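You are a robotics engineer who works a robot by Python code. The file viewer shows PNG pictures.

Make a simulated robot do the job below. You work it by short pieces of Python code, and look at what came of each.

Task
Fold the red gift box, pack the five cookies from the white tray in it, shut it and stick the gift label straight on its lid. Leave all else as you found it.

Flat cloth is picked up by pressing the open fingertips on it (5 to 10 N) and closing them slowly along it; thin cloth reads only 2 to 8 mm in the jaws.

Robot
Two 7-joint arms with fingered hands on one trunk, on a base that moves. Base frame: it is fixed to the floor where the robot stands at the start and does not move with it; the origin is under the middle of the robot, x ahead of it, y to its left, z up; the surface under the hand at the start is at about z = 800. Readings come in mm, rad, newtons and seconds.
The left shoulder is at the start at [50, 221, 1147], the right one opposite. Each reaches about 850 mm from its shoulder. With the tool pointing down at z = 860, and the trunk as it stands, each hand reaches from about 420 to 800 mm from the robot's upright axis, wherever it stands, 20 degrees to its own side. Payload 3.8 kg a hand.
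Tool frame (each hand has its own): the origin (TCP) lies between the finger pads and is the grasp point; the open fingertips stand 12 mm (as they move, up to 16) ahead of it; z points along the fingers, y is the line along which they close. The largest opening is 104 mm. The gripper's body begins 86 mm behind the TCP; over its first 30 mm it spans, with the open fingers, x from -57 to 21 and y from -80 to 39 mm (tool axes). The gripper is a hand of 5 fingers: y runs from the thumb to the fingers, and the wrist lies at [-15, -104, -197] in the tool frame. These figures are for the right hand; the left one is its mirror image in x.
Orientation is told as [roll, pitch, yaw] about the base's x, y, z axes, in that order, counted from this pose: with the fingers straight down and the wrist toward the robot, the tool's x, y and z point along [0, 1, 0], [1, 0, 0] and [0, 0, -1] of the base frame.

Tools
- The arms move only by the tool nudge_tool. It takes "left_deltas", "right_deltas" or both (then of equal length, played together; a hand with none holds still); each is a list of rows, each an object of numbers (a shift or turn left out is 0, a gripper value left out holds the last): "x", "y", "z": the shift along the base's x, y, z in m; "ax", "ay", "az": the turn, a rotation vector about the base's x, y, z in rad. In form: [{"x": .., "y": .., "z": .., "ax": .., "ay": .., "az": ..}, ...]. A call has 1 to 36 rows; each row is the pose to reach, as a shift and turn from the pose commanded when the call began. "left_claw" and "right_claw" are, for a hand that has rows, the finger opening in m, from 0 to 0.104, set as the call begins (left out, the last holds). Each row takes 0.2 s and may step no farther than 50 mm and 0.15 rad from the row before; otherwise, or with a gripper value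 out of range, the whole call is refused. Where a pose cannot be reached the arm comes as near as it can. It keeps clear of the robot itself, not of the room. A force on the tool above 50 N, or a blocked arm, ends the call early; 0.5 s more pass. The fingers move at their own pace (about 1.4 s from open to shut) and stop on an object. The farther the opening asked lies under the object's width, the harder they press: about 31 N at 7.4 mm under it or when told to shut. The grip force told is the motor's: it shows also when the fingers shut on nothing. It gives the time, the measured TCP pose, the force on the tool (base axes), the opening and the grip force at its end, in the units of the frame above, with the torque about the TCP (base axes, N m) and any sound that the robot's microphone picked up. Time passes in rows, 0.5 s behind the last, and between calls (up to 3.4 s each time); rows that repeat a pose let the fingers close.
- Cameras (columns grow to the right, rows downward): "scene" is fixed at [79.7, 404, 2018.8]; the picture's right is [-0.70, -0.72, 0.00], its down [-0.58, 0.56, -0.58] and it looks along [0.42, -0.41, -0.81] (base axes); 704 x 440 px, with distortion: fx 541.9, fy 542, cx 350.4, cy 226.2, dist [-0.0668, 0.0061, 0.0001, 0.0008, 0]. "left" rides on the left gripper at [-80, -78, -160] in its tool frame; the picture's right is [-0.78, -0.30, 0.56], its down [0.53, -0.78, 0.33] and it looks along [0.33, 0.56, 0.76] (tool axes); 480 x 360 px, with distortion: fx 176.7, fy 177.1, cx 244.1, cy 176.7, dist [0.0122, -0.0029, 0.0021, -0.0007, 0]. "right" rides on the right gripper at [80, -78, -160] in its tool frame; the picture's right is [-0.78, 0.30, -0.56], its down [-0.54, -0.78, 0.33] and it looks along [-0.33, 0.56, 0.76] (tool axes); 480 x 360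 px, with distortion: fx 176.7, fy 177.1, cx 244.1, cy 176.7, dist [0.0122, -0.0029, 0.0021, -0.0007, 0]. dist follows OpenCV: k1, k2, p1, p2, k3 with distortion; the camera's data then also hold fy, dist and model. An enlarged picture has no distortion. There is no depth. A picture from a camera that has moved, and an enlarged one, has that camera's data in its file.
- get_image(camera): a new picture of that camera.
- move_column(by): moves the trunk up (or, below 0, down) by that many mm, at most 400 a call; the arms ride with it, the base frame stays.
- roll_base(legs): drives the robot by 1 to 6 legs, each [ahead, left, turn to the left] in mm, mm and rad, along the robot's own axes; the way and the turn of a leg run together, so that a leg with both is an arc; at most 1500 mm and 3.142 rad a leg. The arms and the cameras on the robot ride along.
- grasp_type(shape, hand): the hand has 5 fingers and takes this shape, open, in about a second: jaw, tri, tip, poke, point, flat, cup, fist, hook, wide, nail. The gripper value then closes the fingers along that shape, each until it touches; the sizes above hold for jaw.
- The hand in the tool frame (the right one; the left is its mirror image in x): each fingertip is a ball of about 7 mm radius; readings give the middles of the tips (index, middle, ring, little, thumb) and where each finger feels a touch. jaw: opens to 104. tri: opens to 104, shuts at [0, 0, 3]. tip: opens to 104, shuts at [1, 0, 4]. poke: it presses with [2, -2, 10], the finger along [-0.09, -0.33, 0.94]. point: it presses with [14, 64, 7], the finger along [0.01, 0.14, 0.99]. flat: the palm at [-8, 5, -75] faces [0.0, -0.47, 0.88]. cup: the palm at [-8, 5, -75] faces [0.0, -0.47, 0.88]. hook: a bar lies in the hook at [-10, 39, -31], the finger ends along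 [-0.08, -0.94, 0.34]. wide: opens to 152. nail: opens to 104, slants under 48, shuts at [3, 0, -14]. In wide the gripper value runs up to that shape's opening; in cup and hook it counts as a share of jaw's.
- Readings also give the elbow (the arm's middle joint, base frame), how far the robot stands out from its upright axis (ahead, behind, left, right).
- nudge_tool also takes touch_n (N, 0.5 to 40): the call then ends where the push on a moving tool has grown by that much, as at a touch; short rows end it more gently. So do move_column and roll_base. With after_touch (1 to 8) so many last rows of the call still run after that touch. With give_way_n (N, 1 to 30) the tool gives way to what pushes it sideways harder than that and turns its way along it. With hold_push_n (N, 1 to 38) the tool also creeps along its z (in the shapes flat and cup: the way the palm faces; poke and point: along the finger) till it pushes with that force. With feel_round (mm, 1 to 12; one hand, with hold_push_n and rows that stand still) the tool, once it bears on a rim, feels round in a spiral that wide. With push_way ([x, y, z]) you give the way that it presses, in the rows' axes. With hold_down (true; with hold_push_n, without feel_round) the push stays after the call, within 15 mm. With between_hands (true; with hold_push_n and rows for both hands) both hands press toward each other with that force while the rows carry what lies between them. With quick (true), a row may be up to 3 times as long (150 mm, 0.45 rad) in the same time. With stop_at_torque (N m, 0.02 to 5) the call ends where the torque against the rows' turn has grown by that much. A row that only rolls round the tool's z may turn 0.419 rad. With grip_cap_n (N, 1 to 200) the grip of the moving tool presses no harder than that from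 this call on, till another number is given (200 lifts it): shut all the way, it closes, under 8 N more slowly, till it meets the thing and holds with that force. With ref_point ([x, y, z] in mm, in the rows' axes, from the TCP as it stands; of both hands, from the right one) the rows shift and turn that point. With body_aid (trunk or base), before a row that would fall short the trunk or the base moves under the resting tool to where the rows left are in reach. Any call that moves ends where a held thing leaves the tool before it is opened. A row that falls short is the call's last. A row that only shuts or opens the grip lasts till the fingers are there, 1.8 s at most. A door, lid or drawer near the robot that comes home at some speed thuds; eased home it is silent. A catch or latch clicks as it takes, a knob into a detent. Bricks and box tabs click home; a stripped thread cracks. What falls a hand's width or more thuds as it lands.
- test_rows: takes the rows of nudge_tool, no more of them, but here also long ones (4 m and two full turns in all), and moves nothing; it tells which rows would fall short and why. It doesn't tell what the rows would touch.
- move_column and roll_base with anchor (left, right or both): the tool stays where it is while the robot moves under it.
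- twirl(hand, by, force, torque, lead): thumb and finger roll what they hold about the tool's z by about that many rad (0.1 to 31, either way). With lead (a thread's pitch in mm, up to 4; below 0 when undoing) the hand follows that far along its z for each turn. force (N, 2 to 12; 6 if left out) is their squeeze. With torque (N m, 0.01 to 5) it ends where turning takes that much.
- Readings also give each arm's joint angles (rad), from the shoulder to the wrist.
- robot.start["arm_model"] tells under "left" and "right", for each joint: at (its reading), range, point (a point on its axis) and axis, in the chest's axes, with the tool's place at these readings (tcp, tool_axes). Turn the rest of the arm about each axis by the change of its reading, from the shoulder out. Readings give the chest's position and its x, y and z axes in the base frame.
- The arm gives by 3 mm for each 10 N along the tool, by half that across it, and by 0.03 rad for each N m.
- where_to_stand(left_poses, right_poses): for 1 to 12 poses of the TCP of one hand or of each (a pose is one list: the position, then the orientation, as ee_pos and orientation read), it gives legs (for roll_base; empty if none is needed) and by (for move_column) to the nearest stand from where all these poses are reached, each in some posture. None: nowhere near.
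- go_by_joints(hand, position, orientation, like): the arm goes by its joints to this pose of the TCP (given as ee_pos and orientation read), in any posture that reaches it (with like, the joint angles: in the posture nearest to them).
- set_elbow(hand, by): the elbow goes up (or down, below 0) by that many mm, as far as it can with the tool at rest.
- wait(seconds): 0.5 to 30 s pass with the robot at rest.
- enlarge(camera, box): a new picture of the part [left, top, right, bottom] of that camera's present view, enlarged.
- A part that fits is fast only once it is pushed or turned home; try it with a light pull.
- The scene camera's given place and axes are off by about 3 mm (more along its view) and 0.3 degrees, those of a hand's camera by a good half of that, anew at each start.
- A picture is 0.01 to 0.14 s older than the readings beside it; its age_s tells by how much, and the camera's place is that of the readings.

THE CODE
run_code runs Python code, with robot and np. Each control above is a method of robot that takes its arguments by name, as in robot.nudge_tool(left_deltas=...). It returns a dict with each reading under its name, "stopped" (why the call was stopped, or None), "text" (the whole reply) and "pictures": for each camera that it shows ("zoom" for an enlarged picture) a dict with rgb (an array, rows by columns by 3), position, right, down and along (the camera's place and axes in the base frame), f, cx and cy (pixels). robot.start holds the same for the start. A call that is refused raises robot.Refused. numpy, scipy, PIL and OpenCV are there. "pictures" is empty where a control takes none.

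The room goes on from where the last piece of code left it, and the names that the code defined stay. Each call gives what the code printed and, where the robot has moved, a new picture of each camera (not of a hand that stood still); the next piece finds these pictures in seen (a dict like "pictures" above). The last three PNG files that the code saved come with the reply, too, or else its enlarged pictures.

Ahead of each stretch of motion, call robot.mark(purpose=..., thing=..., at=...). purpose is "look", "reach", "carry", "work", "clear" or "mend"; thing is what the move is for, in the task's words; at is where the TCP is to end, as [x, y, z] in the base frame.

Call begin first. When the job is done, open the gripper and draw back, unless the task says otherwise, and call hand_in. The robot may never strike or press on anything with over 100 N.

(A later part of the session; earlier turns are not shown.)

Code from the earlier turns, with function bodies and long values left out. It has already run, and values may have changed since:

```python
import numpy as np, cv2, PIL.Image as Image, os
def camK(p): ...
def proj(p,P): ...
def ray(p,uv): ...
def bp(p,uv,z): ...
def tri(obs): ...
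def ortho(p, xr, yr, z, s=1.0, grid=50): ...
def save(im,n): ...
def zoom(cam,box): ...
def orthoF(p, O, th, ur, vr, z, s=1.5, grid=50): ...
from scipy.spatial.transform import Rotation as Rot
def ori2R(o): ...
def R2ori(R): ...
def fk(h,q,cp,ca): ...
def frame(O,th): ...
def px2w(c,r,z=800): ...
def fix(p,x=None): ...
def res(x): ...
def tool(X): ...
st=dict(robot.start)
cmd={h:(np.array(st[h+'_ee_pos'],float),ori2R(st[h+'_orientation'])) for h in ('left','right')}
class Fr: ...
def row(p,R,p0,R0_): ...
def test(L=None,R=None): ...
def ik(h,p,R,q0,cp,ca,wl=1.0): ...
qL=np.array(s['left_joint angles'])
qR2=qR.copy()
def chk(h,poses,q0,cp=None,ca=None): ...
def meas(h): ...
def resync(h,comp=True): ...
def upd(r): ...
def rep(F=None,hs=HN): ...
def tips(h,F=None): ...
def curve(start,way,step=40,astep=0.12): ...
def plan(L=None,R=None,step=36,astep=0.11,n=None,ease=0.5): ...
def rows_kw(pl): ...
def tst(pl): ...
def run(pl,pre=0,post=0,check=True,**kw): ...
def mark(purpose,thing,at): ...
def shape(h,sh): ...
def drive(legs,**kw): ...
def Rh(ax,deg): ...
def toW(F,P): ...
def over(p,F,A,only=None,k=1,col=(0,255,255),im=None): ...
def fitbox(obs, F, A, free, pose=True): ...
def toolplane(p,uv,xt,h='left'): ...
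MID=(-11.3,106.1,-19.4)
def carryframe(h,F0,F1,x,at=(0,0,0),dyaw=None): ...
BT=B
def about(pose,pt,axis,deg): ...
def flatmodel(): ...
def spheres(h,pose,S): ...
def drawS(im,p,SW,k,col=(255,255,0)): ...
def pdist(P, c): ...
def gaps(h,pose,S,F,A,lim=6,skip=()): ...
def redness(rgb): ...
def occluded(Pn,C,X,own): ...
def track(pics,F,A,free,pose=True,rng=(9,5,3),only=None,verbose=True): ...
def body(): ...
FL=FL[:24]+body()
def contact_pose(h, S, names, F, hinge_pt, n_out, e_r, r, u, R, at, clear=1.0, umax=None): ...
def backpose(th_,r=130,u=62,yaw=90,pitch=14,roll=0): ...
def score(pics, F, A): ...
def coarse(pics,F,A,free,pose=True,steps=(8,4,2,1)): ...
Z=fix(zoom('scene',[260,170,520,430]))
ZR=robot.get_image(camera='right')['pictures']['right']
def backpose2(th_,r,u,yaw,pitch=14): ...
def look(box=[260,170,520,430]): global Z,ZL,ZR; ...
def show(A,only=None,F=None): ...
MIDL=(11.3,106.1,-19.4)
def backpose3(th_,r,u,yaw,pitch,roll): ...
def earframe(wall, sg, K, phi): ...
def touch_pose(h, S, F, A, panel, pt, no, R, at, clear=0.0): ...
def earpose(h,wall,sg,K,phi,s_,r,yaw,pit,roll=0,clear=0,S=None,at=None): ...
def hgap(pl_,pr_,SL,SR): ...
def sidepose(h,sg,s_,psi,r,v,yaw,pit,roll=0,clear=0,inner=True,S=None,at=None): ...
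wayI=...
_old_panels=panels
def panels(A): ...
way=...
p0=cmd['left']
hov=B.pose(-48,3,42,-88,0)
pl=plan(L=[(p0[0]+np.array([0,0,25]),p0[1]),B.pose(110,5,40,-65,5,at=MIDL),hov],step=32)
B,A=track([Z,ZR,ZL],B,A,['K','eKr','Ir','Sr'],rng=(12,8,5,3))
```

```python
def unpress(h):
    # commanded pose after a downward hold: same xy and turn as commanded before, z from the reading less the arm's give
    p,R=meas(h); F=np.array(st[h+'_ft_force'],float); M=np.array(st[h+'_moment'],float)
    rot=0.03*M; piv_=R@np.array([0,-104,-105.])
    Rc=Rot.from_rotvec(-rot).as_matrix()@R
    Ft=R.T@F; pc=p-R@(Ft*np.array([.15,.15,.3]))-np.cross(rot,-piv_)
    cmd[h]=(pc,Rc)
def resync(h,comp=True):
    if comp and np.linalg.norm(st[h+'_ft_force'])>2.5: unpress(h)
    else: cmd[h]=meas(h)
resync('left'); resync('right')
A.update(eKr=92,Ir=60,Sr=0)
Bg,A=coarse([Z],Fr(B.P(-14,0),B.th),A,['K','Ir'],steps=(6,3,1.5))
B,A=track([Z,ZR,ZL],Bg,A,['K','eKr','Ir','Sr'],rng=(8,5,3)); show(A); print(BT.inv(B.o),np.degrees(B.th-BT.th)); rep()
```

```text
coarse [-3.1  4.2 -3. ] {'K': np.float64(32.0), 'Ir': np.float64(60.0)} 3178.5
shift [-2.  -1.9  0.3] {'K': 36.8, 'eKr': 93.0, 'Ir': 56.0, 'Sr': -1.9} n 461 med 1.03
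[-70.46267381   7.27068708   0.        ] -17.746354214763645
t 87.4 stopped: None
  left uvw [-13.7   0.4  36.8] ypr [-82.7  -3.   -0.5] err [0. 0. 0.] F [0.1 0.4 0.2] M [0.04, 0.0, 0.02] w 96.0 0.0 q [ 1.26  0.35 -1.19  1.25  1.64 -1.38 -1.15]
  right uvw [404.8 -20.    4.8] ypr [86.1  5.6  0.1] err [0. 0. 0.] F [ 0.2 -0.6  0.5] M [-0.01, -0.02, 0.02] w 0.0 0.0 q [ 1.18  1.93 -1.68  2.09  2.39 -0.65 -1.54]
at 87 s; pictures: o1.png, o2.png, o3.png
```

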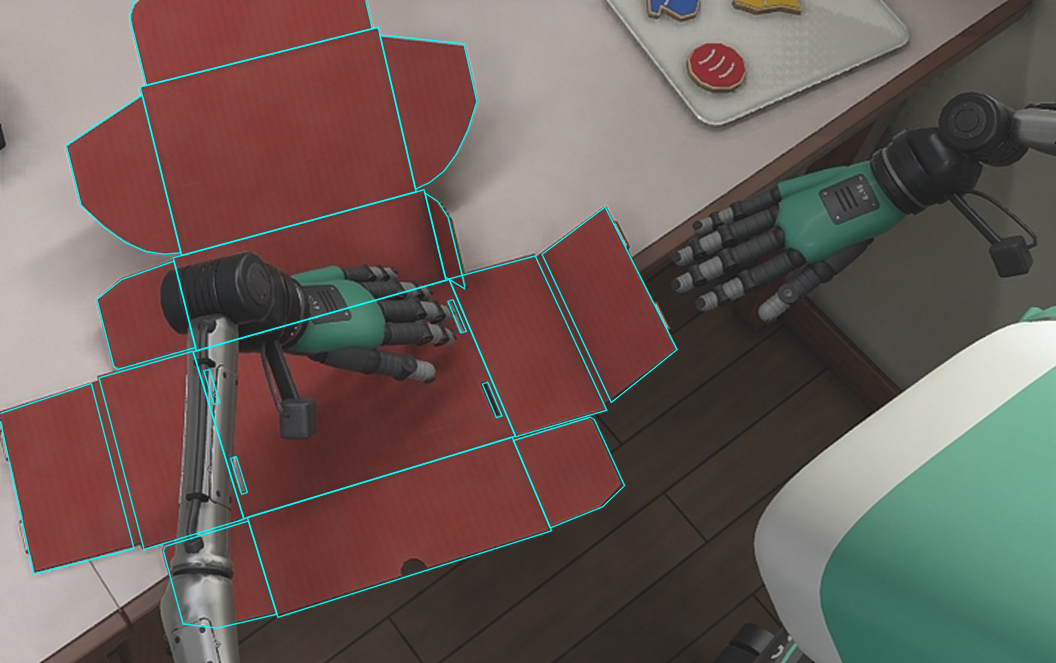

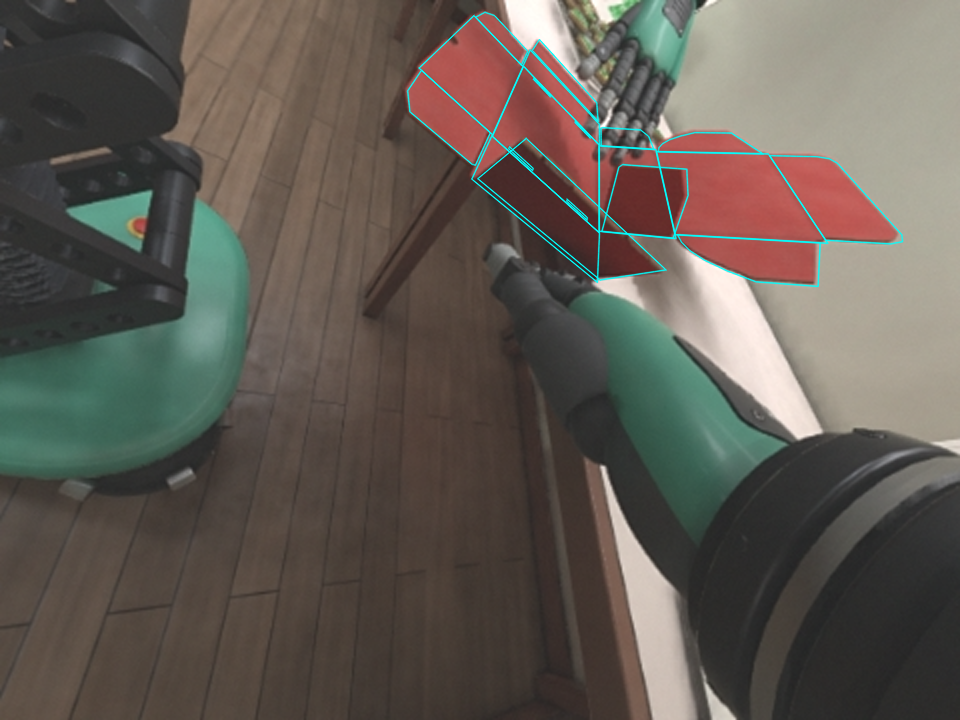

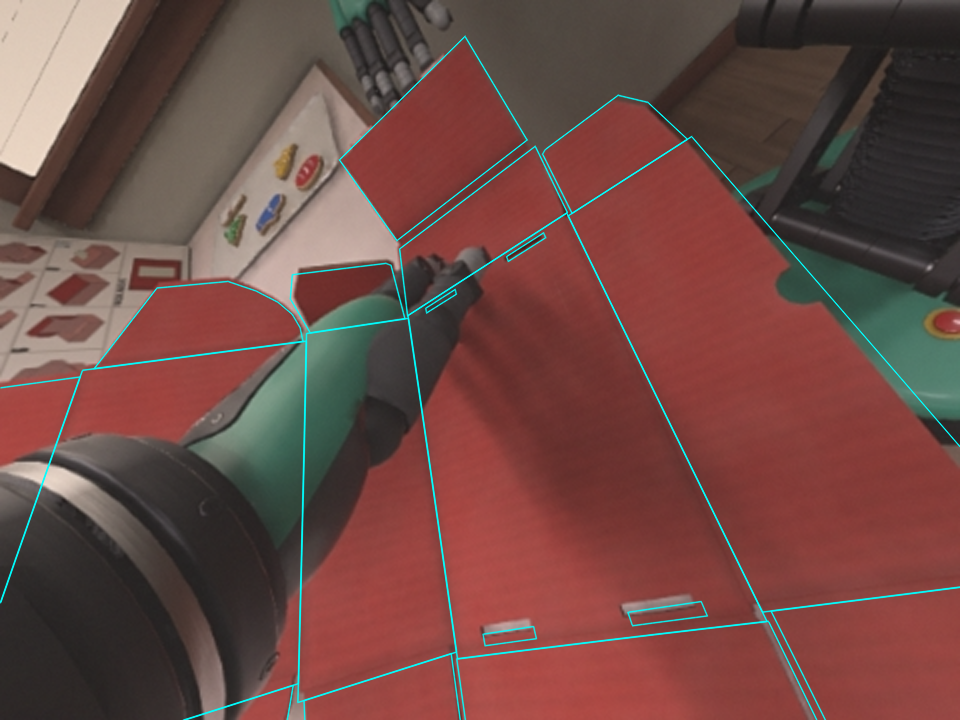

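```python
A['Sr']=0
def stand(ahead,left,turn):
    x,y,hd=st['robot x, y, heading']; Rz=Rot.from_rotvec([0,0,turn]).as_matrix(); c=np.array([x,y,0.])
    d=Rot.from_rotvec([0,0,hd]).as_matrix()@np.array([ahead,left,0.])
    return c+d+Rz@(np.array(st['chest position'])-c),np.array(st['chest axes'])@Rz.T
KR=[B.pose(40,-145,-15,65,8,at=MID),B.pose(40,-25,55,50,0,at=MID),B.pose(165,-115,40,60,-35,at=MID),B.pose(185,-55,-12,80,14,at=MID),B.pose(118,0,45,90,0),B.pose(125,0,100,90,35)]
KL=[B.pose(-48,3,12,-88,0),B.pose(-172,0,62,0,0,-65),B.pose(-165,100,45,-80,10,at=MIDL)]
for sd in ((0,0,-0.3),(-45,0,-0.25),(-20,60,-0.35),(-40,80,-0.45)):
    cp,ca=stand(*sd); print(sd,cp.round()); chk('right',KR,qR2,cp,ca); chk('left',KL,qL,cp,ca)
```

```text
(0, 0, -0.3) [ -74.   -3. 1154.]
   r [ 0.36  0.71 -1.2   2.32  0.14 -0.97  0.44] err 0.0 elbow [ -92. -406.  917.] wrist [  90. -132.  932.]
   r [ 0.87  0.57 -1.22  2.24  0.49 -1.36  0.73] err 0.0 elbow [  32. -408.  962.] wrist [ 186. -126. 1033.]
   r [ 1.67  0.73 -1.69  2.34  1.43 -1.46  0.75] err 0.0 elbow [  74. -461. 1136.] wrist [ 184. -152. 1106.]
   r [ 0.62  1.25 -1.18  2.09  1.64 -0.4  -0.86] err 0.0 elbow [-120. -502. 1050.] wrist [ 139. -355.  910.]
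   r [ 1.18  0.59 -1.24  1.74  1.38 -1.05 -0.39] err 0.0 elbow [  74. -426. 1026.] wrist [ 331. -221. 1042.]
   r [ 0.67  0.68 -0.71  1.85  1.76 -0.83 -0.94] err 0.0 elbow [ -19. -429.  954.] wrist [ 285. -311. 1002.]
   l [ 1.03  0.83 -1.    1.47  1.75 -1.34 -1.27] err 0.0 elbow [ 257.  334. 1026.] wrist [ 501.  114. 1009.]
   l [ 0.36  0.74  0.02  1.29  1.91 -1.28 -0.14] err 0.0 elbow [160. 362. 945.] wrist [488. 350. 932.]
   l [ 1.34  0.53 -0.61  0.19  1.5  -1.68 -2.01] err 29.8 elbow [ 308.  248. 1076.] wrist [621. 306. 994.]
(-45, 0, -0.25) [-119.   -3. 1154.]
   r [ 0.45  0.68 -1.17  2.23  0.23 -0.96  0.45] err 0.0 elbow [ -93. -406.  920.] wrist [  90. -132.  932.]
   r [ 0.93  0.56 -1.2   2.12  0.55 -1.31  0.71] err 0.0 elbow [  20. -403.  973.] wrist [ 186. -126. 1033.]
   r [ 1.66  0.73 -1.66  2.22  1.45 -1.47  0.67] err 0.0 elbow [  52. -452. 1135.] wrist [ 184. -152. 1106.]
   r [ 0.62  1.19 -1.1   2.    1.65 -0.45 -0.84] err 0.0 elbow [-129. -498. 1036.] wrist [ 139. -355.  910.]
   r [ 1.2   0.54 -1.2   1.58  1.41 -1.06 -0.47] err 0.0 elbow [  61. -409. 1028.] wrist [ 331. -221. 1042.]
   r [ 0.71  0.62 -0.67  1.71  1.76 -0.88 -0.98] err 0.0 elbow [ -24. -414.  952.] wrist [ 285. -311. 1002.]
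   l [ 1.17  0.63 -1.05  1.15  1.74 -1.42 -1.41] err 0.0 elbow [ 226.  293. 1031.] wrist [ 501.  114. 1009.]
   l [ 0.7   0.66 -0.18  0.95  1.88 -1.34 -0.23] err 0.0 elbow [161. 334. 967.] wrist [488. 350. 932.]
   l [ 1.37  0.46 -0.58  0.19  1.44 -1.6  -1.99] err 71.2 elbow [ 255.  248. 1081.] wrist [ 572.  299. 1006.]
(-20, 60, -0.35) [ -95.   56. 1154.]
   r [ 0.43  0.83 -1.13  2.28  0.39 -0.84  0.3 ] err 0.0 elbow [-131. -376.  945.] wrist [  90. -132.  932.]
   r [ 0.88  0.66 -1.14  2.17  0.63 -1.24  0.57] err 0.0 elbow [ -22. -374.  975.] wrist [ 186. -126. 1033.]
   r [ 1.63  0.84 -1.63  2.26  1.44 -1.48  0.5 ] err 0.0 elbow [ 1.00e+00 -4.25e+02  1.13e+03] wrist [ 184. -152. 1106.]
   r [ 0.45  1.14 -0.84  1.9   1.81 -0.66 -1.11] err 0.0 elbow [-163. -427. 1020.] wrist [ 139. -355.  910.]
   r [ 1.16  0.56 -1.15  1.58  1.47 -1.12 -0.62] err 0.0 elbow [  37. -368. 1023.] wrist [ 331. -221. 1042.]
   r [ 0.68  0.55 -0.56  1.64  1.78 -1.07 -1.07] err 0.0 elbow [ -37. -349.  942.] wrist [ 285. -311. 1002.]
   l [ 1.08  0.71 -1.01  1.35  1.7  -1.33 -1.23] err 0.0 elbow [ 265.  343. 1022.] wrist [ 501.  114. 1009.]
   l [ 0.4   0.68 -0.    1.31  1.83 -1.21 -0.07] err 0.0 elbow [162. 394. 937.] wrist [488. 350. 932.]
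   l [ 1.34  0.49 -0.55  0.19  1.46 -1.62 -1.95] err 32.1 elbow [ 301.  278. 1076.] wrist [618. 309. 994.]
(-40, 80, -0.45) [-116.   75. 1154.]
   r [ 0.54  0.74 -1.14  2.17  0.57 -0.84  0.13] err 0.0 elbow [-161. -345.  939.] wrist [  90. -132.  932.]
   r [ 0.94  0.55 -1.14  2.02  0.71 -1.21  0.43] err 0.0 elbow [ -55. -343.  974.] wrist [ 186. -126. 1033.]
   r [ 1.66  0.71 -1.64  2.09  1.47 -1.46  0.36] err 0.0 elbow [ -34. -397. 1133.] wrist [ 184. -152. 1106.]
   r [ 0.67  0.96 -0.97  1.72  1.81 -0.79 -1.15] err 0.0 elbow [-176. -392.  997.] wrist [ 139. -355.  910.]
   r [ 1.25  0.38 -1.2   1.33  1.54 -1.15 -0.77] err 0.0 elbow [  19. -326. 1032.] wrist [ 331. -221. 1042.]
   r [ 0.84  0.4  -0.65  1.4   1.8  -1.15 -1.17] err 0.0 elbow [ -41. -314.  954.] wrist [ 285. -311. 1002.]
   l [ 1.05  0.77 -0.95  1.33  1.7  -1.32 -1.23] err 0.0 elbow [ 266.  344. 1023.] wrist [ 501.  114. 1009.]
   l [ 0.33  0.74  0.06  1.31  1.89 -1.16 -0.08] err 0.0 elbow [164. 407. 944.] wrist [488. 350. 932.]
   l [ 1.32  0.57 -0.51  0.19  1.46 -1.61 -1.94] err 33.1 elbow [ 299.  282. 1076.] wrist [617. 309. 994.]
at 87 s; pictures: none, as the robot has not moved
```

```python
mark('reach','red gift box',B.P(-48,3,14))
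shape('left','jaw')
drive([[-15,75,-0.42]],anchor='left'); rep(); print(st['text'][:1200])
```

```text
left jaw [[-6.3, 61.1, 1.0], [11.5, 62.3, 3.5], [28.1, 61.7, -1.5], [44.7, 59.8, -21.3], [-6.3, -54.7, 3.0]]
None [-80.3, 77.9, -0.43] [-72.1, 70.6, 1151.6]
t 92.5 stopped: None
  left uvw [-8.3  3.4 35.7] ypr [-83.3  -3.3  -0.5] err [0. 0. 0.] F [ 0.4 -0.1 -0.2] M [-0.01, -0.01, 0.01] w 98.8 0.1 q [ 1.12  0.83 -1.1   1.63  1.63 -1.21 -0.87]
  right uvw [ 500.3 -171.4    3.8] ypr [61.5  5.7  0.1] err [0. 0. 0.] F [ 0.4 -0.7 -0.1] M [-0.05, 0.01, -0.05] w 0.0 0.0 q [ 1.18  1.94 -1.67  2.1   2.39 -0.65 -1.54]
clock: 92.5
left_ee_pos: [425.6, -9.9, 835.7]
left_orientation: [-0.008, 0.058, -1.926]
left_ft_force: [-0.3, -0.3, -0.2]
left_moment: [-0.01, -0.01, 0.01]
left_grip_width: 98.8
left_grasp_force: 0.1
left_shape: jaw
left_fingertips: [[-5.5, 59.0, 3.1], [10.4, 58.9, 3.2], [26.6, 60.2, 0.0], [42.2, 56.4, -18.8], [-1.5, -60.1, 1.9]]
left_joint angles: [1.124, 0.829, -1.096, 1.634, 1.63, -1.213, -0.866]
left_elbow: [304.5, 358.2, 1035.6]
right_ee_pos: [38.5, -383.2, 803.8]
right_orientation: [0.002, -0.099, 0.601]
right_ft_force: [-0.8, 0.0, -0.1]
right_moment: [-0.05, 0.01, -0.05]
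right_grip_width: 0.0
right_grasp_force: 0.0
right_shape: flat
right_fingertips: [[11.1, 93.8, -20.8], [-10.4, 105.5, -18.8], [-33.4, 97.6, -24.4], [-55.3, 73.3, -33.0], [40.8, 56.8, -47.0]]
right_joint angles: [1.182, 1.936, -1.672, 2.096, 2.389, -0.651, -1.538]
right_elbow: [-307.8, -378.7, 1183.5]
trunk travel left (down, up): [-225.0, 232.0]
robot x, y, heading: [-80.3, 77.9, -0.43]
stands out: [562.0, 367.0, 496.0, 561.0]
chest position: [-72.1, 70.6, 1151.6]
chest axes: [[0.9009, -0.4102, -0.1419], [0.4145, 0.9101, 0.0003], [0.129, -0.0591, 0.9899]]
at 93 s; pictures: scene, right, left
```

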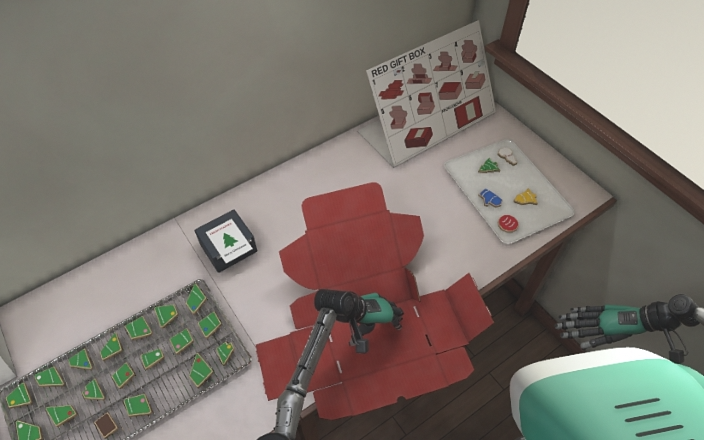

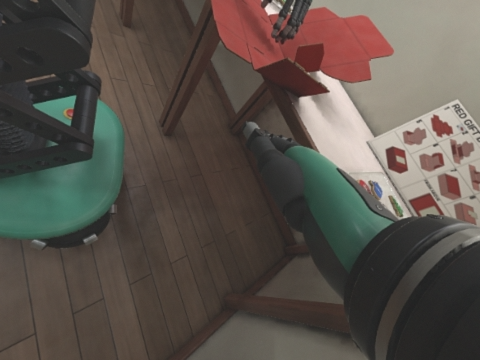

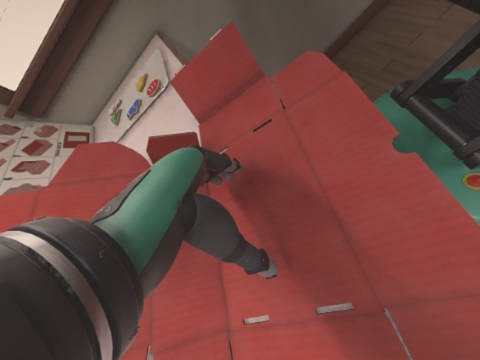

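```python
def jawmodel(op):
    t=(op+14)/2/59.; t=min(t,1.45); S=[]
    for nm,x,tip,dip,pip,mx in (
        ('i',6,(7+52*(t-.12)/.88,3.5),(16+38*(t-.12)/.88,-11),(24+21*(t-.12)/.88,-34),9),
        ('m',-11,(7+52*(t-.12)/.88,4),(20+38*(t-.12)/.88,-11),(33+22*(t-.12)/.88,-35),-10),
        ('r',-27,(8+52*(t-.12)/.88,0),(18+38*(t-.12)/.88,-14),(27+21*(t-.12)/.88,-36),-28),
        ('l',-43,(10+47*(t-.12)/.88,-15),(14+35*(t-.12)/.88,-30),(18+20*(t-.12)/.88,-48),-45)):
        S+=[(nm+'0',np.array([x,*tip]),7.5),(nm+'1',np.array([x,*dip]),9),(nm+'2',np.array([x,*pip]),10.5),(nm+'3',np.array([(x+mx)/2,(pip[0]+20)/2,(pip[1]-70)/2]),10),(nm+'4',np.array([mx,20,-68.]),13)]
    s_=(t-.12)/.88
    S+=[('t0',np.array([0,-8-52*s_,2.5]),8),('t1',np.array([3,-22-35*s_,-21]),10.5),('t2',np.array([6,-30-18*s_,-50]),13),('t3',np.array([10,-32-5*s_,-78]),17)]
    return S+body()
JS=jawmodel(14); JO=jawmodel(104)
save(drawS(cv2.resize(seen['right']['rgb'],None,fx=1,fy=1),seen['right'],spheres('left',meas('left'),JO),1),'o0.png')
Zc=fix(zoom('scene',[300,270,420,370])); save(drawS(Zc['rgb'].copy(),Zc,spheres('left',meas('left'),JO),1),'o1.png')
Zc=zoom('left',[150,120,330,300]); save(drawS(Zc['rgb'].copy(),Zc,spheres('left',meas('left'),JO[:24]),1),'o2.png')
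hold=B.pose(-48,4,11,-88,0)
print(gaps('left',hold,JS,B,dict(A,F=136),15))
def frontpose(h,F_,r,u,yaw,pit,roll=0,clear=0,S=None,at=None):
    t=np.radians(F_); er=np.array([0,-np.cos(t),np.sin(t)]); no=np.array([0,-np.sin(t),-np.cos(t)]); A_=dict(A,F=F_)
    at=at if at is not None else (MID if h=='right' else MIDL)
    p,n=touch_pose(h,S or FL,B,A_,'F',np.array([u,-77,2.])+er*r,no,B.R(yaw,pit,roll),at,clear); return p,n,A_
q0=qR2; wayF=[]
for F_,r,u,yaw,pit,roll,cl in ((0,66,40,48,12,12,3),(20,66,40,47,12,10,0),(50,66,42,45,10,5,0),(90,66,46,42,8,0,0),(115,64,50,42,6,0,0),(136,62,52,42,2,0,0)):
    p,n,A_=frontpose('right',F_,r,u,yaw,pit,roll,cl); wayF.append(p); print(F_,n,B.inv(p[0]+p[1]@MID).round(),gaps('right',p,FL,B,A_,10),hgap(hold,p,JS,FL)); q0=chk('right',[p],q0)
preF=[B.pose(190,-215,15,56,8,at=MID),B.pose(72,-190,-18,50,12,10,at=MID)]
print([gaps('right',p,FL,B,A,15) for p in preF])
print(tst(plan(R=preF+wayF,step=45,astep=.14)))
```

```text
{'base': ('m0', -3.5), 'table': ('m0', -0.5), 'F': ('t2', 0.2)}
0 r0.5 [  40. -143.  -24.] {'F': ('r0.5', 4.0), 'eFr': ('l0.75', 6.7)} (147.2, 'i1', 'm0')
   r [ 0.23  0.81 -1.09  2.29  0.18 -0.72  0.58] err 0.0 elbow [-178. -335.  927.] wrist [  62. -111.  902.]
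20 r0.5 [  40. -145.    9.] {'F': ('r0.5', 1.0), 'eFr': ('l0.5', 2.7)} (142.8, 'i1', 'm0')
   r [ 0.2   0.78 -1.05  2.4   0.14 -0.86  0.59] err 0.0 elbow [-181. -329.  922.] wrist [  56. -101.  936.]
50 r0 [  42. -133.   41.] {'F': ('r0', 1.0), 'eFr': ('l0.22', 7.7)} (128.5, 'i2', 'm0')
   r [ 0.25  0.7  -1.05  2.48  0.09 -1.12  0.59] err 0.0 elbow [-161. -318.  910.] wrist [ 61. -84. 979.]
90 r0 [ 46. -94.  68.] {'F': ('r0', 1.0)} (96.9, 'i4', 'm0')
   r [ 0.46  0.62 -1.09  2.47  0.14 -1.34  0.65] err 0.0 elbow [-107. -321.  911.] wrist [  89.  -77. 1015.]
115 r0 [ 50. -64.  66.] {'F': ('r0', 1.0)} (78.6, 'i4', 'm0')
   r [ 0.7   0.68 -1.17  2.4   0.31 -1.3   0.74] err 0.0 elbow [ -69. -352.  945.] wrist [ 120.  -94. 1021.]
136 r0 [ 52. -41.  54.] {'F': ('r0', 1.0)} (66.0, 'i2', 'm0')
   r [ 0.92  0.7  -1.29  2.31  0.48 -1.27  0.8 ] err 0.0 elbow [ -37. -370.  979.] wrist [ 150. -103. 1024.]
[{}, {}]
right hand would fall short: row 5, 6, 7, 8, 9, 10, 11, 12, 13, 14, 15, 16, 17, 18 (row 5: joint 4 at its end (1 is at the shoulder); short by 8.0 mm and 0.0 rad; another posture of the arm reaches the last pose; with body_aid the robot looks for a place from which the rows are in reach)
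at 93 s; pictures: scene, o0.png, o1.png, o2.png
```

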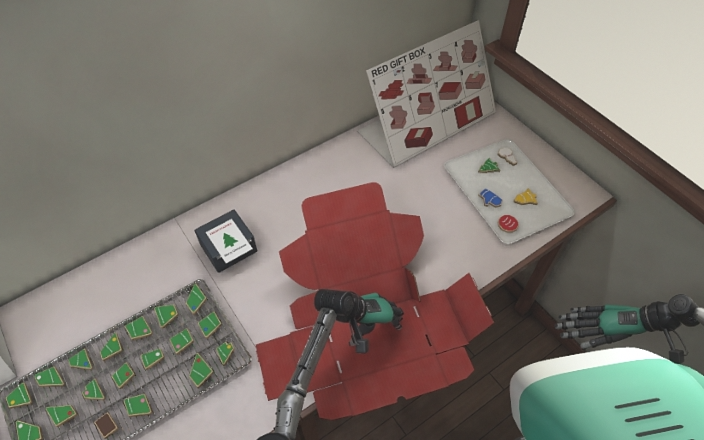

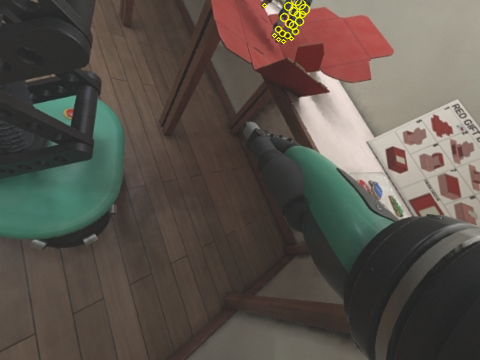

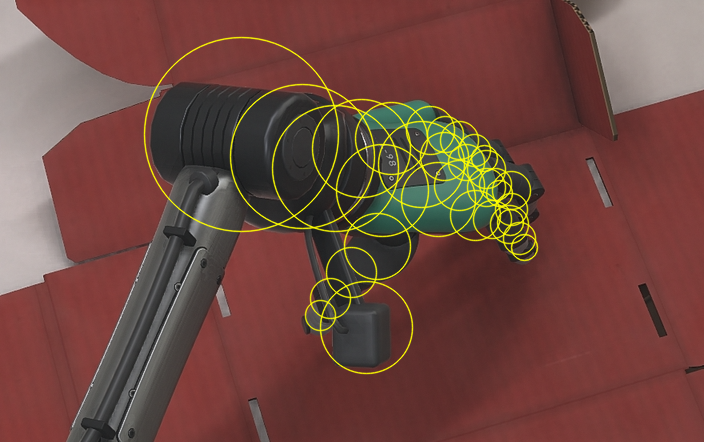

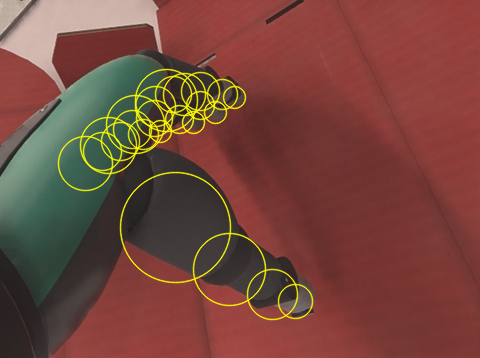

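```python
wayF=[]
for F_,r,u,yaw,pit,roll,cl in ((0,66,36,48,16,12,3),(20,66,36,48,16,10,0),(50,66,40,48,15,5,0),(90,66,44,48,13,0,0),(115,64,48,46,9,0,0),(136,62,50,44,3,0,0)):
    p,n,A_=frontpose('right',F_,r,u,yaw,pit,roll,cl); wayF.append(p); print(F_,n,B.inv(p[0]+p[1]@MID).round(),gaps('right',p,FL,B,A_,10))
preF=[B.pose(290,-170,-5,62,20,at=MID),B.pose(170,-200,-22,56,24,5,at=MID),B.pose(70,-188,-24,50,18,10,at=MID)]
pl=plan(R=preF+wayF,step=45,astep=.14); print(tst(pl))
print([gaps('right',p,FL,B,A,12) for p in plan(R=preF)['right']])
```

```text
0 r0.5 [  36. -143.  -20.] {'F': ('r0.5', 4.0), 'eFr': ('l0.5', 8.7)}
20 r0.5 [  36. -144.   11.] {'F': ('r0.5', 1.1), 'eFr': ('l0.5', 3.8)}
50 r0 [  40. -133.   41.] {'F': ('r0', 1.0), 'eFr': ('l0.22', 9.1)}
90 r0 [ 44. -97.  68.] {'F': ('r0', 1.0)}
115 r0 [ 48. -65.  67.] {'F': ('r0', 1.0)}
136 r0 [ 50. -41.  54.] {'F': ('r0', 1.0)}
right hand would fall short: row 6, 7, 8, 9, 10, 11, 12, 13, 14, 15, 16, 17, 18 (row 6: joint 3, 5 at its end (1 is at the shoulder); short by 15.0 mm and 0.017 rad; another posture of the arm reaches the last pose; with body_aid the robot looks for a place from which the rows are in reach)
[{}, {}, {}, {}, {}, {}, {}, {}, {}, {}, {}, {}, {}]
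at 93 s; pictures: scene
```

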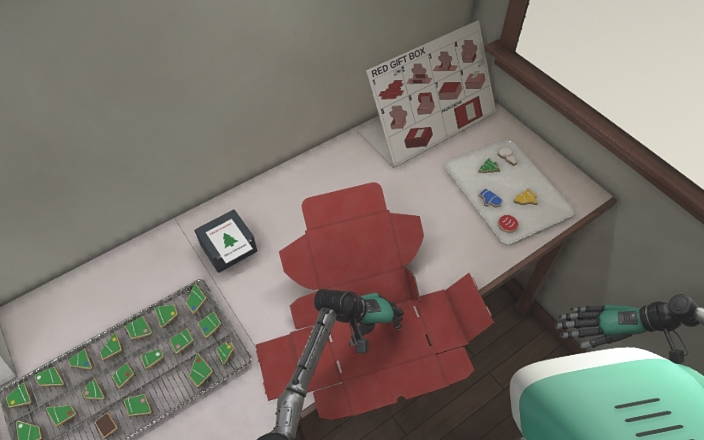

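```python
cands={'a':[B.pose(300,-100,70,78,-8,at=MID),B.pose(150,-140,50,62,-8,at=MID),B.pose(72,-188,12,52,8,5,at=MID),B.pose(66,-188,-24,50,15,10,at=MID)],
'b':[B.pose(300,-130,30,70,-15,at=MID),B.pose(170,-185,-10,55,-12,at=MID),B.pose(66,-188,-26,48,8,10,at=MID)],
'c':[B.pose(290,-130,20,60,-25,at=MID),B.pose(170,-185,-20,40,-15,at=MID),B.pose(66,-188,-26,42,8,10,at=MID)]}
for k,w in cands.items(): print(k,tst(plan(R=w+wayF,step=48,astep=.14)))
tg=B.pose(66,-190,-26,50,14,10,at=MID); qg,e,_=ik('right',*tg,qR2,st['chest position'],st['chest axes']); qn=np.array(st['right_joint angles']); print(qg,e)
for x in np.linspace(0,1,9):
    P,Rq,pts=fk('right',qn+(qg-qn)*x,st['chest position'],st['chest axes']); print(B.inv(P+Rq@MID).round(),pts[3].round(),gaps('right',(P,Rq),FL,B,A,25))
```

```text
a right hand would fall short: row 9, 10, 11, 12, 13, 14 (row 9: joint 4 at its end (1 is at the shoulder); short by 45.0 mm and 0.087 rad; another posture of the arm reaches the last pose; with body_aid the robot looks for a place from which the rows are in reach)
b right hand would fall short: row 7, 8, 9, 10, 11, 12, 13 (row 7: joint 4 at its end (1 is at the shoulder); short by 39.0 mm and 0.07 rad; another posture of the arm reaches the last pose; with body_aid the robot looks for a place from which the rows are in reach)
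c right hand would fall short: row 7, 8, 9, 10, 11, 12, 13, 14, 15, 16, 17, 18 (row 7: joint 4 at its end (1 is at the shoulder); short by 24.0 mm and 0.035 rad; another posture of the arm reaches the last pose; with body_aid the robot looks for a place from which the rows are in reach)
[ 0.08976272  0.94974621 -1.11690216  2.37519449 -0.04581467 -0.60989402
  0.67969914] 0.0051861962523287765
[ 415. -112.   34.] [-307. -377. 1182.] {}
[ 379. -144.  -23.] [-278. -398. 1171.] {}
[ 345. -173.  -68.] [-252. -413. 1151.] {}
[ 308. -195. -102.] [-230. -421. 1123.] {}
[ 262. -208. -122.] [-214. -422. 1090.] {}
[ 209. -214. -125.] [-204. -415. 1055.] {}
[ 153. -214. -109.] [-202. -401. 1018.] {}
[ 103. -206.  -75.] [-206. -379.  984.] {}
[  66. -190.  -26.] [-217. -350.  954.] {}
at 93 s; pictures: scene
```

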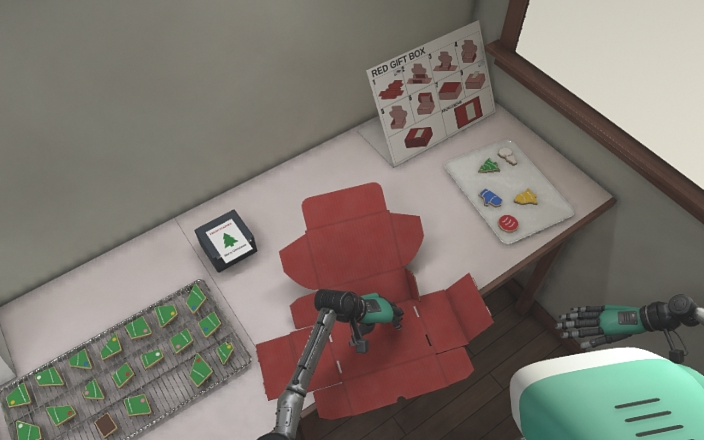

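```python
hd=st['robot x, y, heading'][2]; fw=np.array([np.cos(hd),np.sin(hd),0])
for back in (50,70,90):
    sh=lambda w:[(p+fw*back,R) for p,R in w]
    for k in 'bc': print(back,k,tst(plan(R=sh(cands[k]+wayF),step=48,astep=.14))[:150])
    print(back,'L',test(L=sh([hold,B.pose(-172,0,62,0,0,-65)])).split('\n')[0])
```

```text
50 b every row is in reach
50 c right hand would fall short: row 10, 11, 12 (row 10: joint 4 at its end (1 is at the shoulder); short by 33.0 mm and 0.087 rad; another posture of the
50 L every row is in reach
70 b every row is in reach
70 c every row is in reach
70 L every row is in reach
90 b every row is in reach
90 c every row is in reach
90 L every row is in reach
at 93 s; pictures: scene
```

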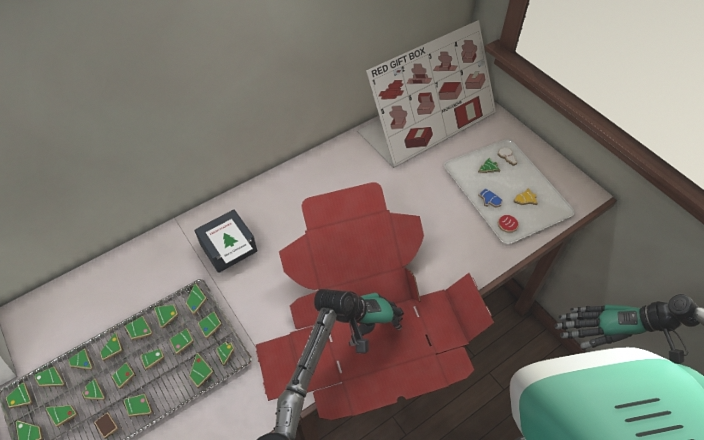

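```python
mark('reach','red gift box',cands['b'][-1][0])
drive([[-70,0,0]],anchor='left')
resync('left'); resync('right')
hold=B.pose(-48,6,13,-88,0)
pl=plan(L=[B.pose(-44,6,34,-87,0),B.pose(-48,6,24,-88,0),hold],R=cands['b'],step=36); print(len(pl['left']),tst(pl))
run(pl,left_claw=0.014); rep()
run({'left':[cmd['left']]*3},hold_push_n=19,hold_down=True,push_way=[0,0,-1],check=False); rep(); print(tips('left'),tips('right'))
look([250,200,530,440]); B,A=track([Z,ZR,ZL],B,A,['K','eKr','Ir'],rng=(8,5,3)); show(A)
```

```text
None [-145.3, 106.3, -0.432] [-135.5, 98.8, 1152.6]
15 every row is in reach
t 98.2 stopped: None
  left uvw [-47.5   4.6  14.1] ypr [-88.   -0.    0.1] err [-1.5  0.2  1.1] F [-0.7  0.2  3.3] M [0.05, -0.02, 0.02] w 13.8 0.1 q [ 1.17  0.64 -1.03  1.13  1.72 -1.34 -1.28]
  right uvw [ 132.6 -269.   -58.2] ypr [48.   8.1  9.9] err [-1.3  0.7 -0.5] F [-0.2 -0.7 -0.4] M [0.02, -0.04, 0.0] w 0.0 0.1 q [ 0.65  0.92 -1.41  2.3   0.23 -0.74  0.83]
  | left_touch: [-, -, -, -, [-3.9, -17.3, 12.1]]
t 99.1 stopped: None
  left uvw [-47.2   4.6  13.7] ypr [-87.9  -0.2   0.2] err [-0.   1.3  4.8] F [-2.1 -1.4 18.9] M [0.29, -0.02, -0.01] w 14.9 0.1 q [ 1.17  0.63 -1.03  1.12  1.71 -1.34 -1.28]
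  right uvw [ 133.  -270.   -58.2] ypr [48.   8.1  9.9] err [-2.4  0.8 -0.5] F [ 0.1 -0.2  0. ] M [0.01, 0.0, -0.01] w 0.0 0.1 q [ 0.65  0.92 -1.41  2.3   0.22 -0.74  0.83]
  | left_mean force: [-0.01, 1.9, 13.43]
  | left_touch: [[-10.5, 15.4, 12.5], -, -, -, [-4.0, -18.0, 12.3]]
  | right_mean force: [0.0, 0.06, -0.11]
[[-32.8  -0.9   9.5]
 [-33.6  15.8   9.1]
 [-33.4  32.3  13.4]
 [-31.7  48.8  26.2]
 [-61.8   4.6  11.1]] [[  61.4 -215.5  -22.8]
 [  66.1 -191.7  -26.7]
 [  87.8 -179.5  -26.3]
 [ 121.6 -178.9  -25.1]
 [  75.3 -261.3    2.6]]
shift [-0.3  0.1 -0.1] {'K': 36.9, 'eKr': 91.2, 'Ir': 52.6} n 510 med 0.93
at 99 s; pictures: scene, right, left, o1.png, o2.png, o3.png
```

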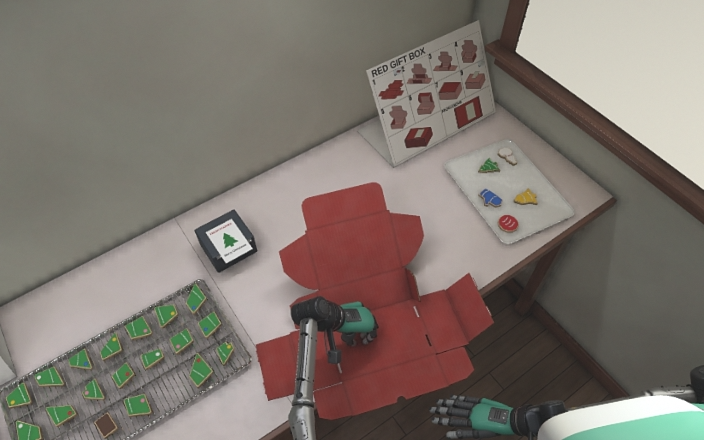

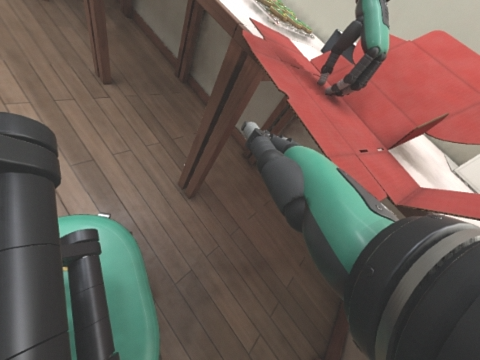

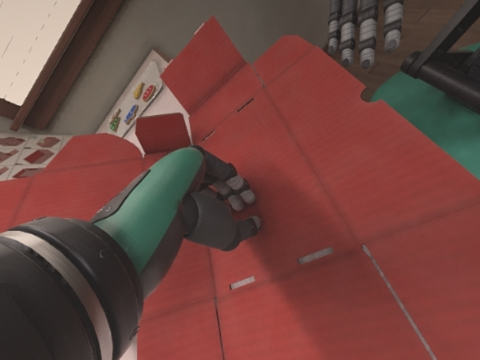

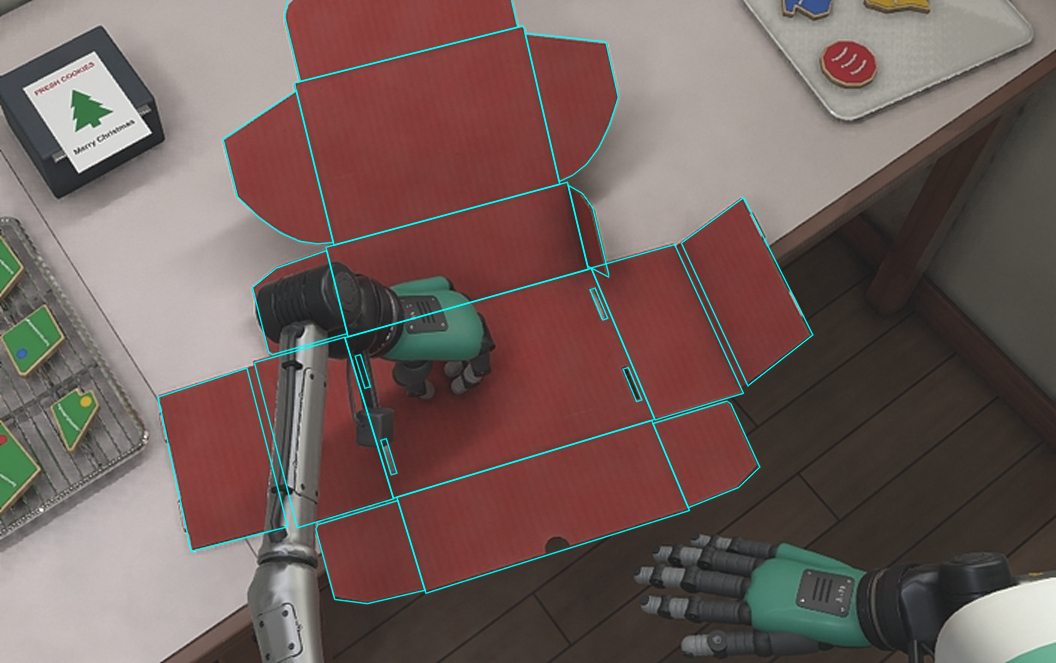

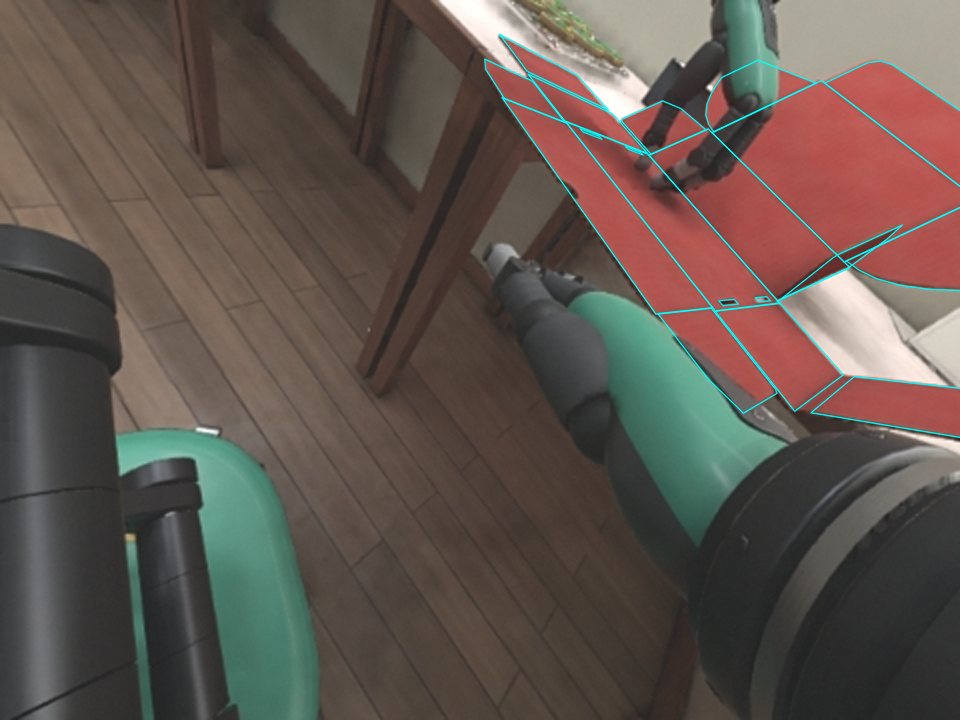

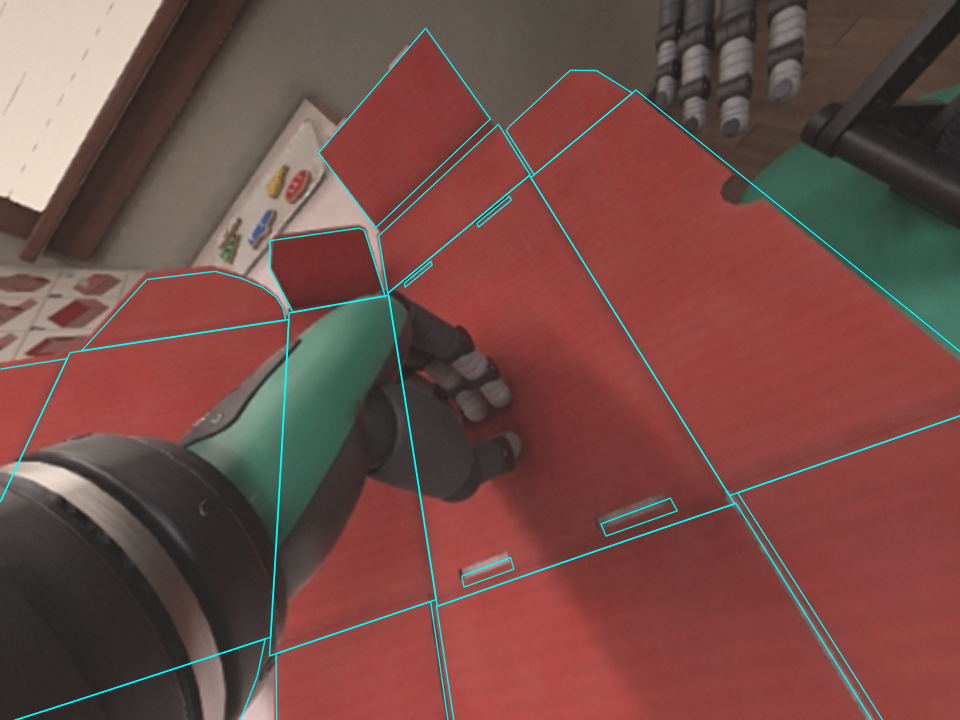

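```python
wayF=[frontpose('right',F_,r,u,yaw,pit,roll,cl)[0] for F_,r,u,yaw,pit,roll,cl in ((0,66,36,48,14,12,3),(20,66,36,48,15,10,0),(50,66,40,48,14,5,0),(90,66,44,48,12,0,0),(115,64,48,46,9,0,0),(136,62,50,44,3,0,0))]
mark('work','red gift box',wayF[-1][0])
pl=plan(R=wayF,step=18); print(len(pl['right'])); run(pl,post=5); rep(); print(tips('left'),tips('right'))
look([250,200,530,440]); A['F']=134; B,A=track([Z,ZR,ZL],B,A,['F','eFr','eFl'],rng=(10,6,4,3)); show(A)
```

```text
15
t 103.6 stopped: None
  left uvw [-44.4   4.4  14.8] ypr [-87.8   0.7   0.3] err [-1.2 -1.   5.9] F [ 2.4  0.7 19.7] M [-0.06, 0.15, 0.05] w 14.2 0.0 q [ 1.16  0.63 -1.02  1.12  1.72 -1.33 -1.29]
  right uvw [ 113.6 -127.6   30.8] ypr [44.4  3.6 -0.2] err [-2.3  2.5  1.6] F [-0.2 -1.9  1.6] M [-0.04, -0.28, 0.09] w 0.0 0.1 q [ 1.04  0.66 -1.29  2.09  0.62 -1.1   0.67]
  | left_mean force: [-0.47, -2.46, 18.37]
  | left_touch: [[-10.3, 12.4, 11.3], [6.5, 11.6, 10.7], -, -, [-4.3, -13.4, 11.4]]
  | right_mean force: [-1.44, 1.92, 1.57]
  | right_touch: [-, -, [-37.6, 105.0, -23.9], -, -]
[[-31.6  -1.6  12.5]
 [-30.7  15.7  10.4]
 [-30.6  32.2  14.8]
 [-29.2  48.5  27.7]
 [-53.7   3.7  13.2]] [[  41.2  -70.    58.9]
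 [  48.2  -45.9   56.1]
 [  69.8  -33.9   62.1]
 [ 100.7  -36.9   71.8]
 [  46.7 -117.8   81.1]]
shift [1.4 3.6 1.6] {'F': 130.1, 'eFr': 0.6, 'eFl': -0.7} n 536 med 1.09
at 104 s; pictures: scene, right, left, o1.png, o2.png, o3.png
```

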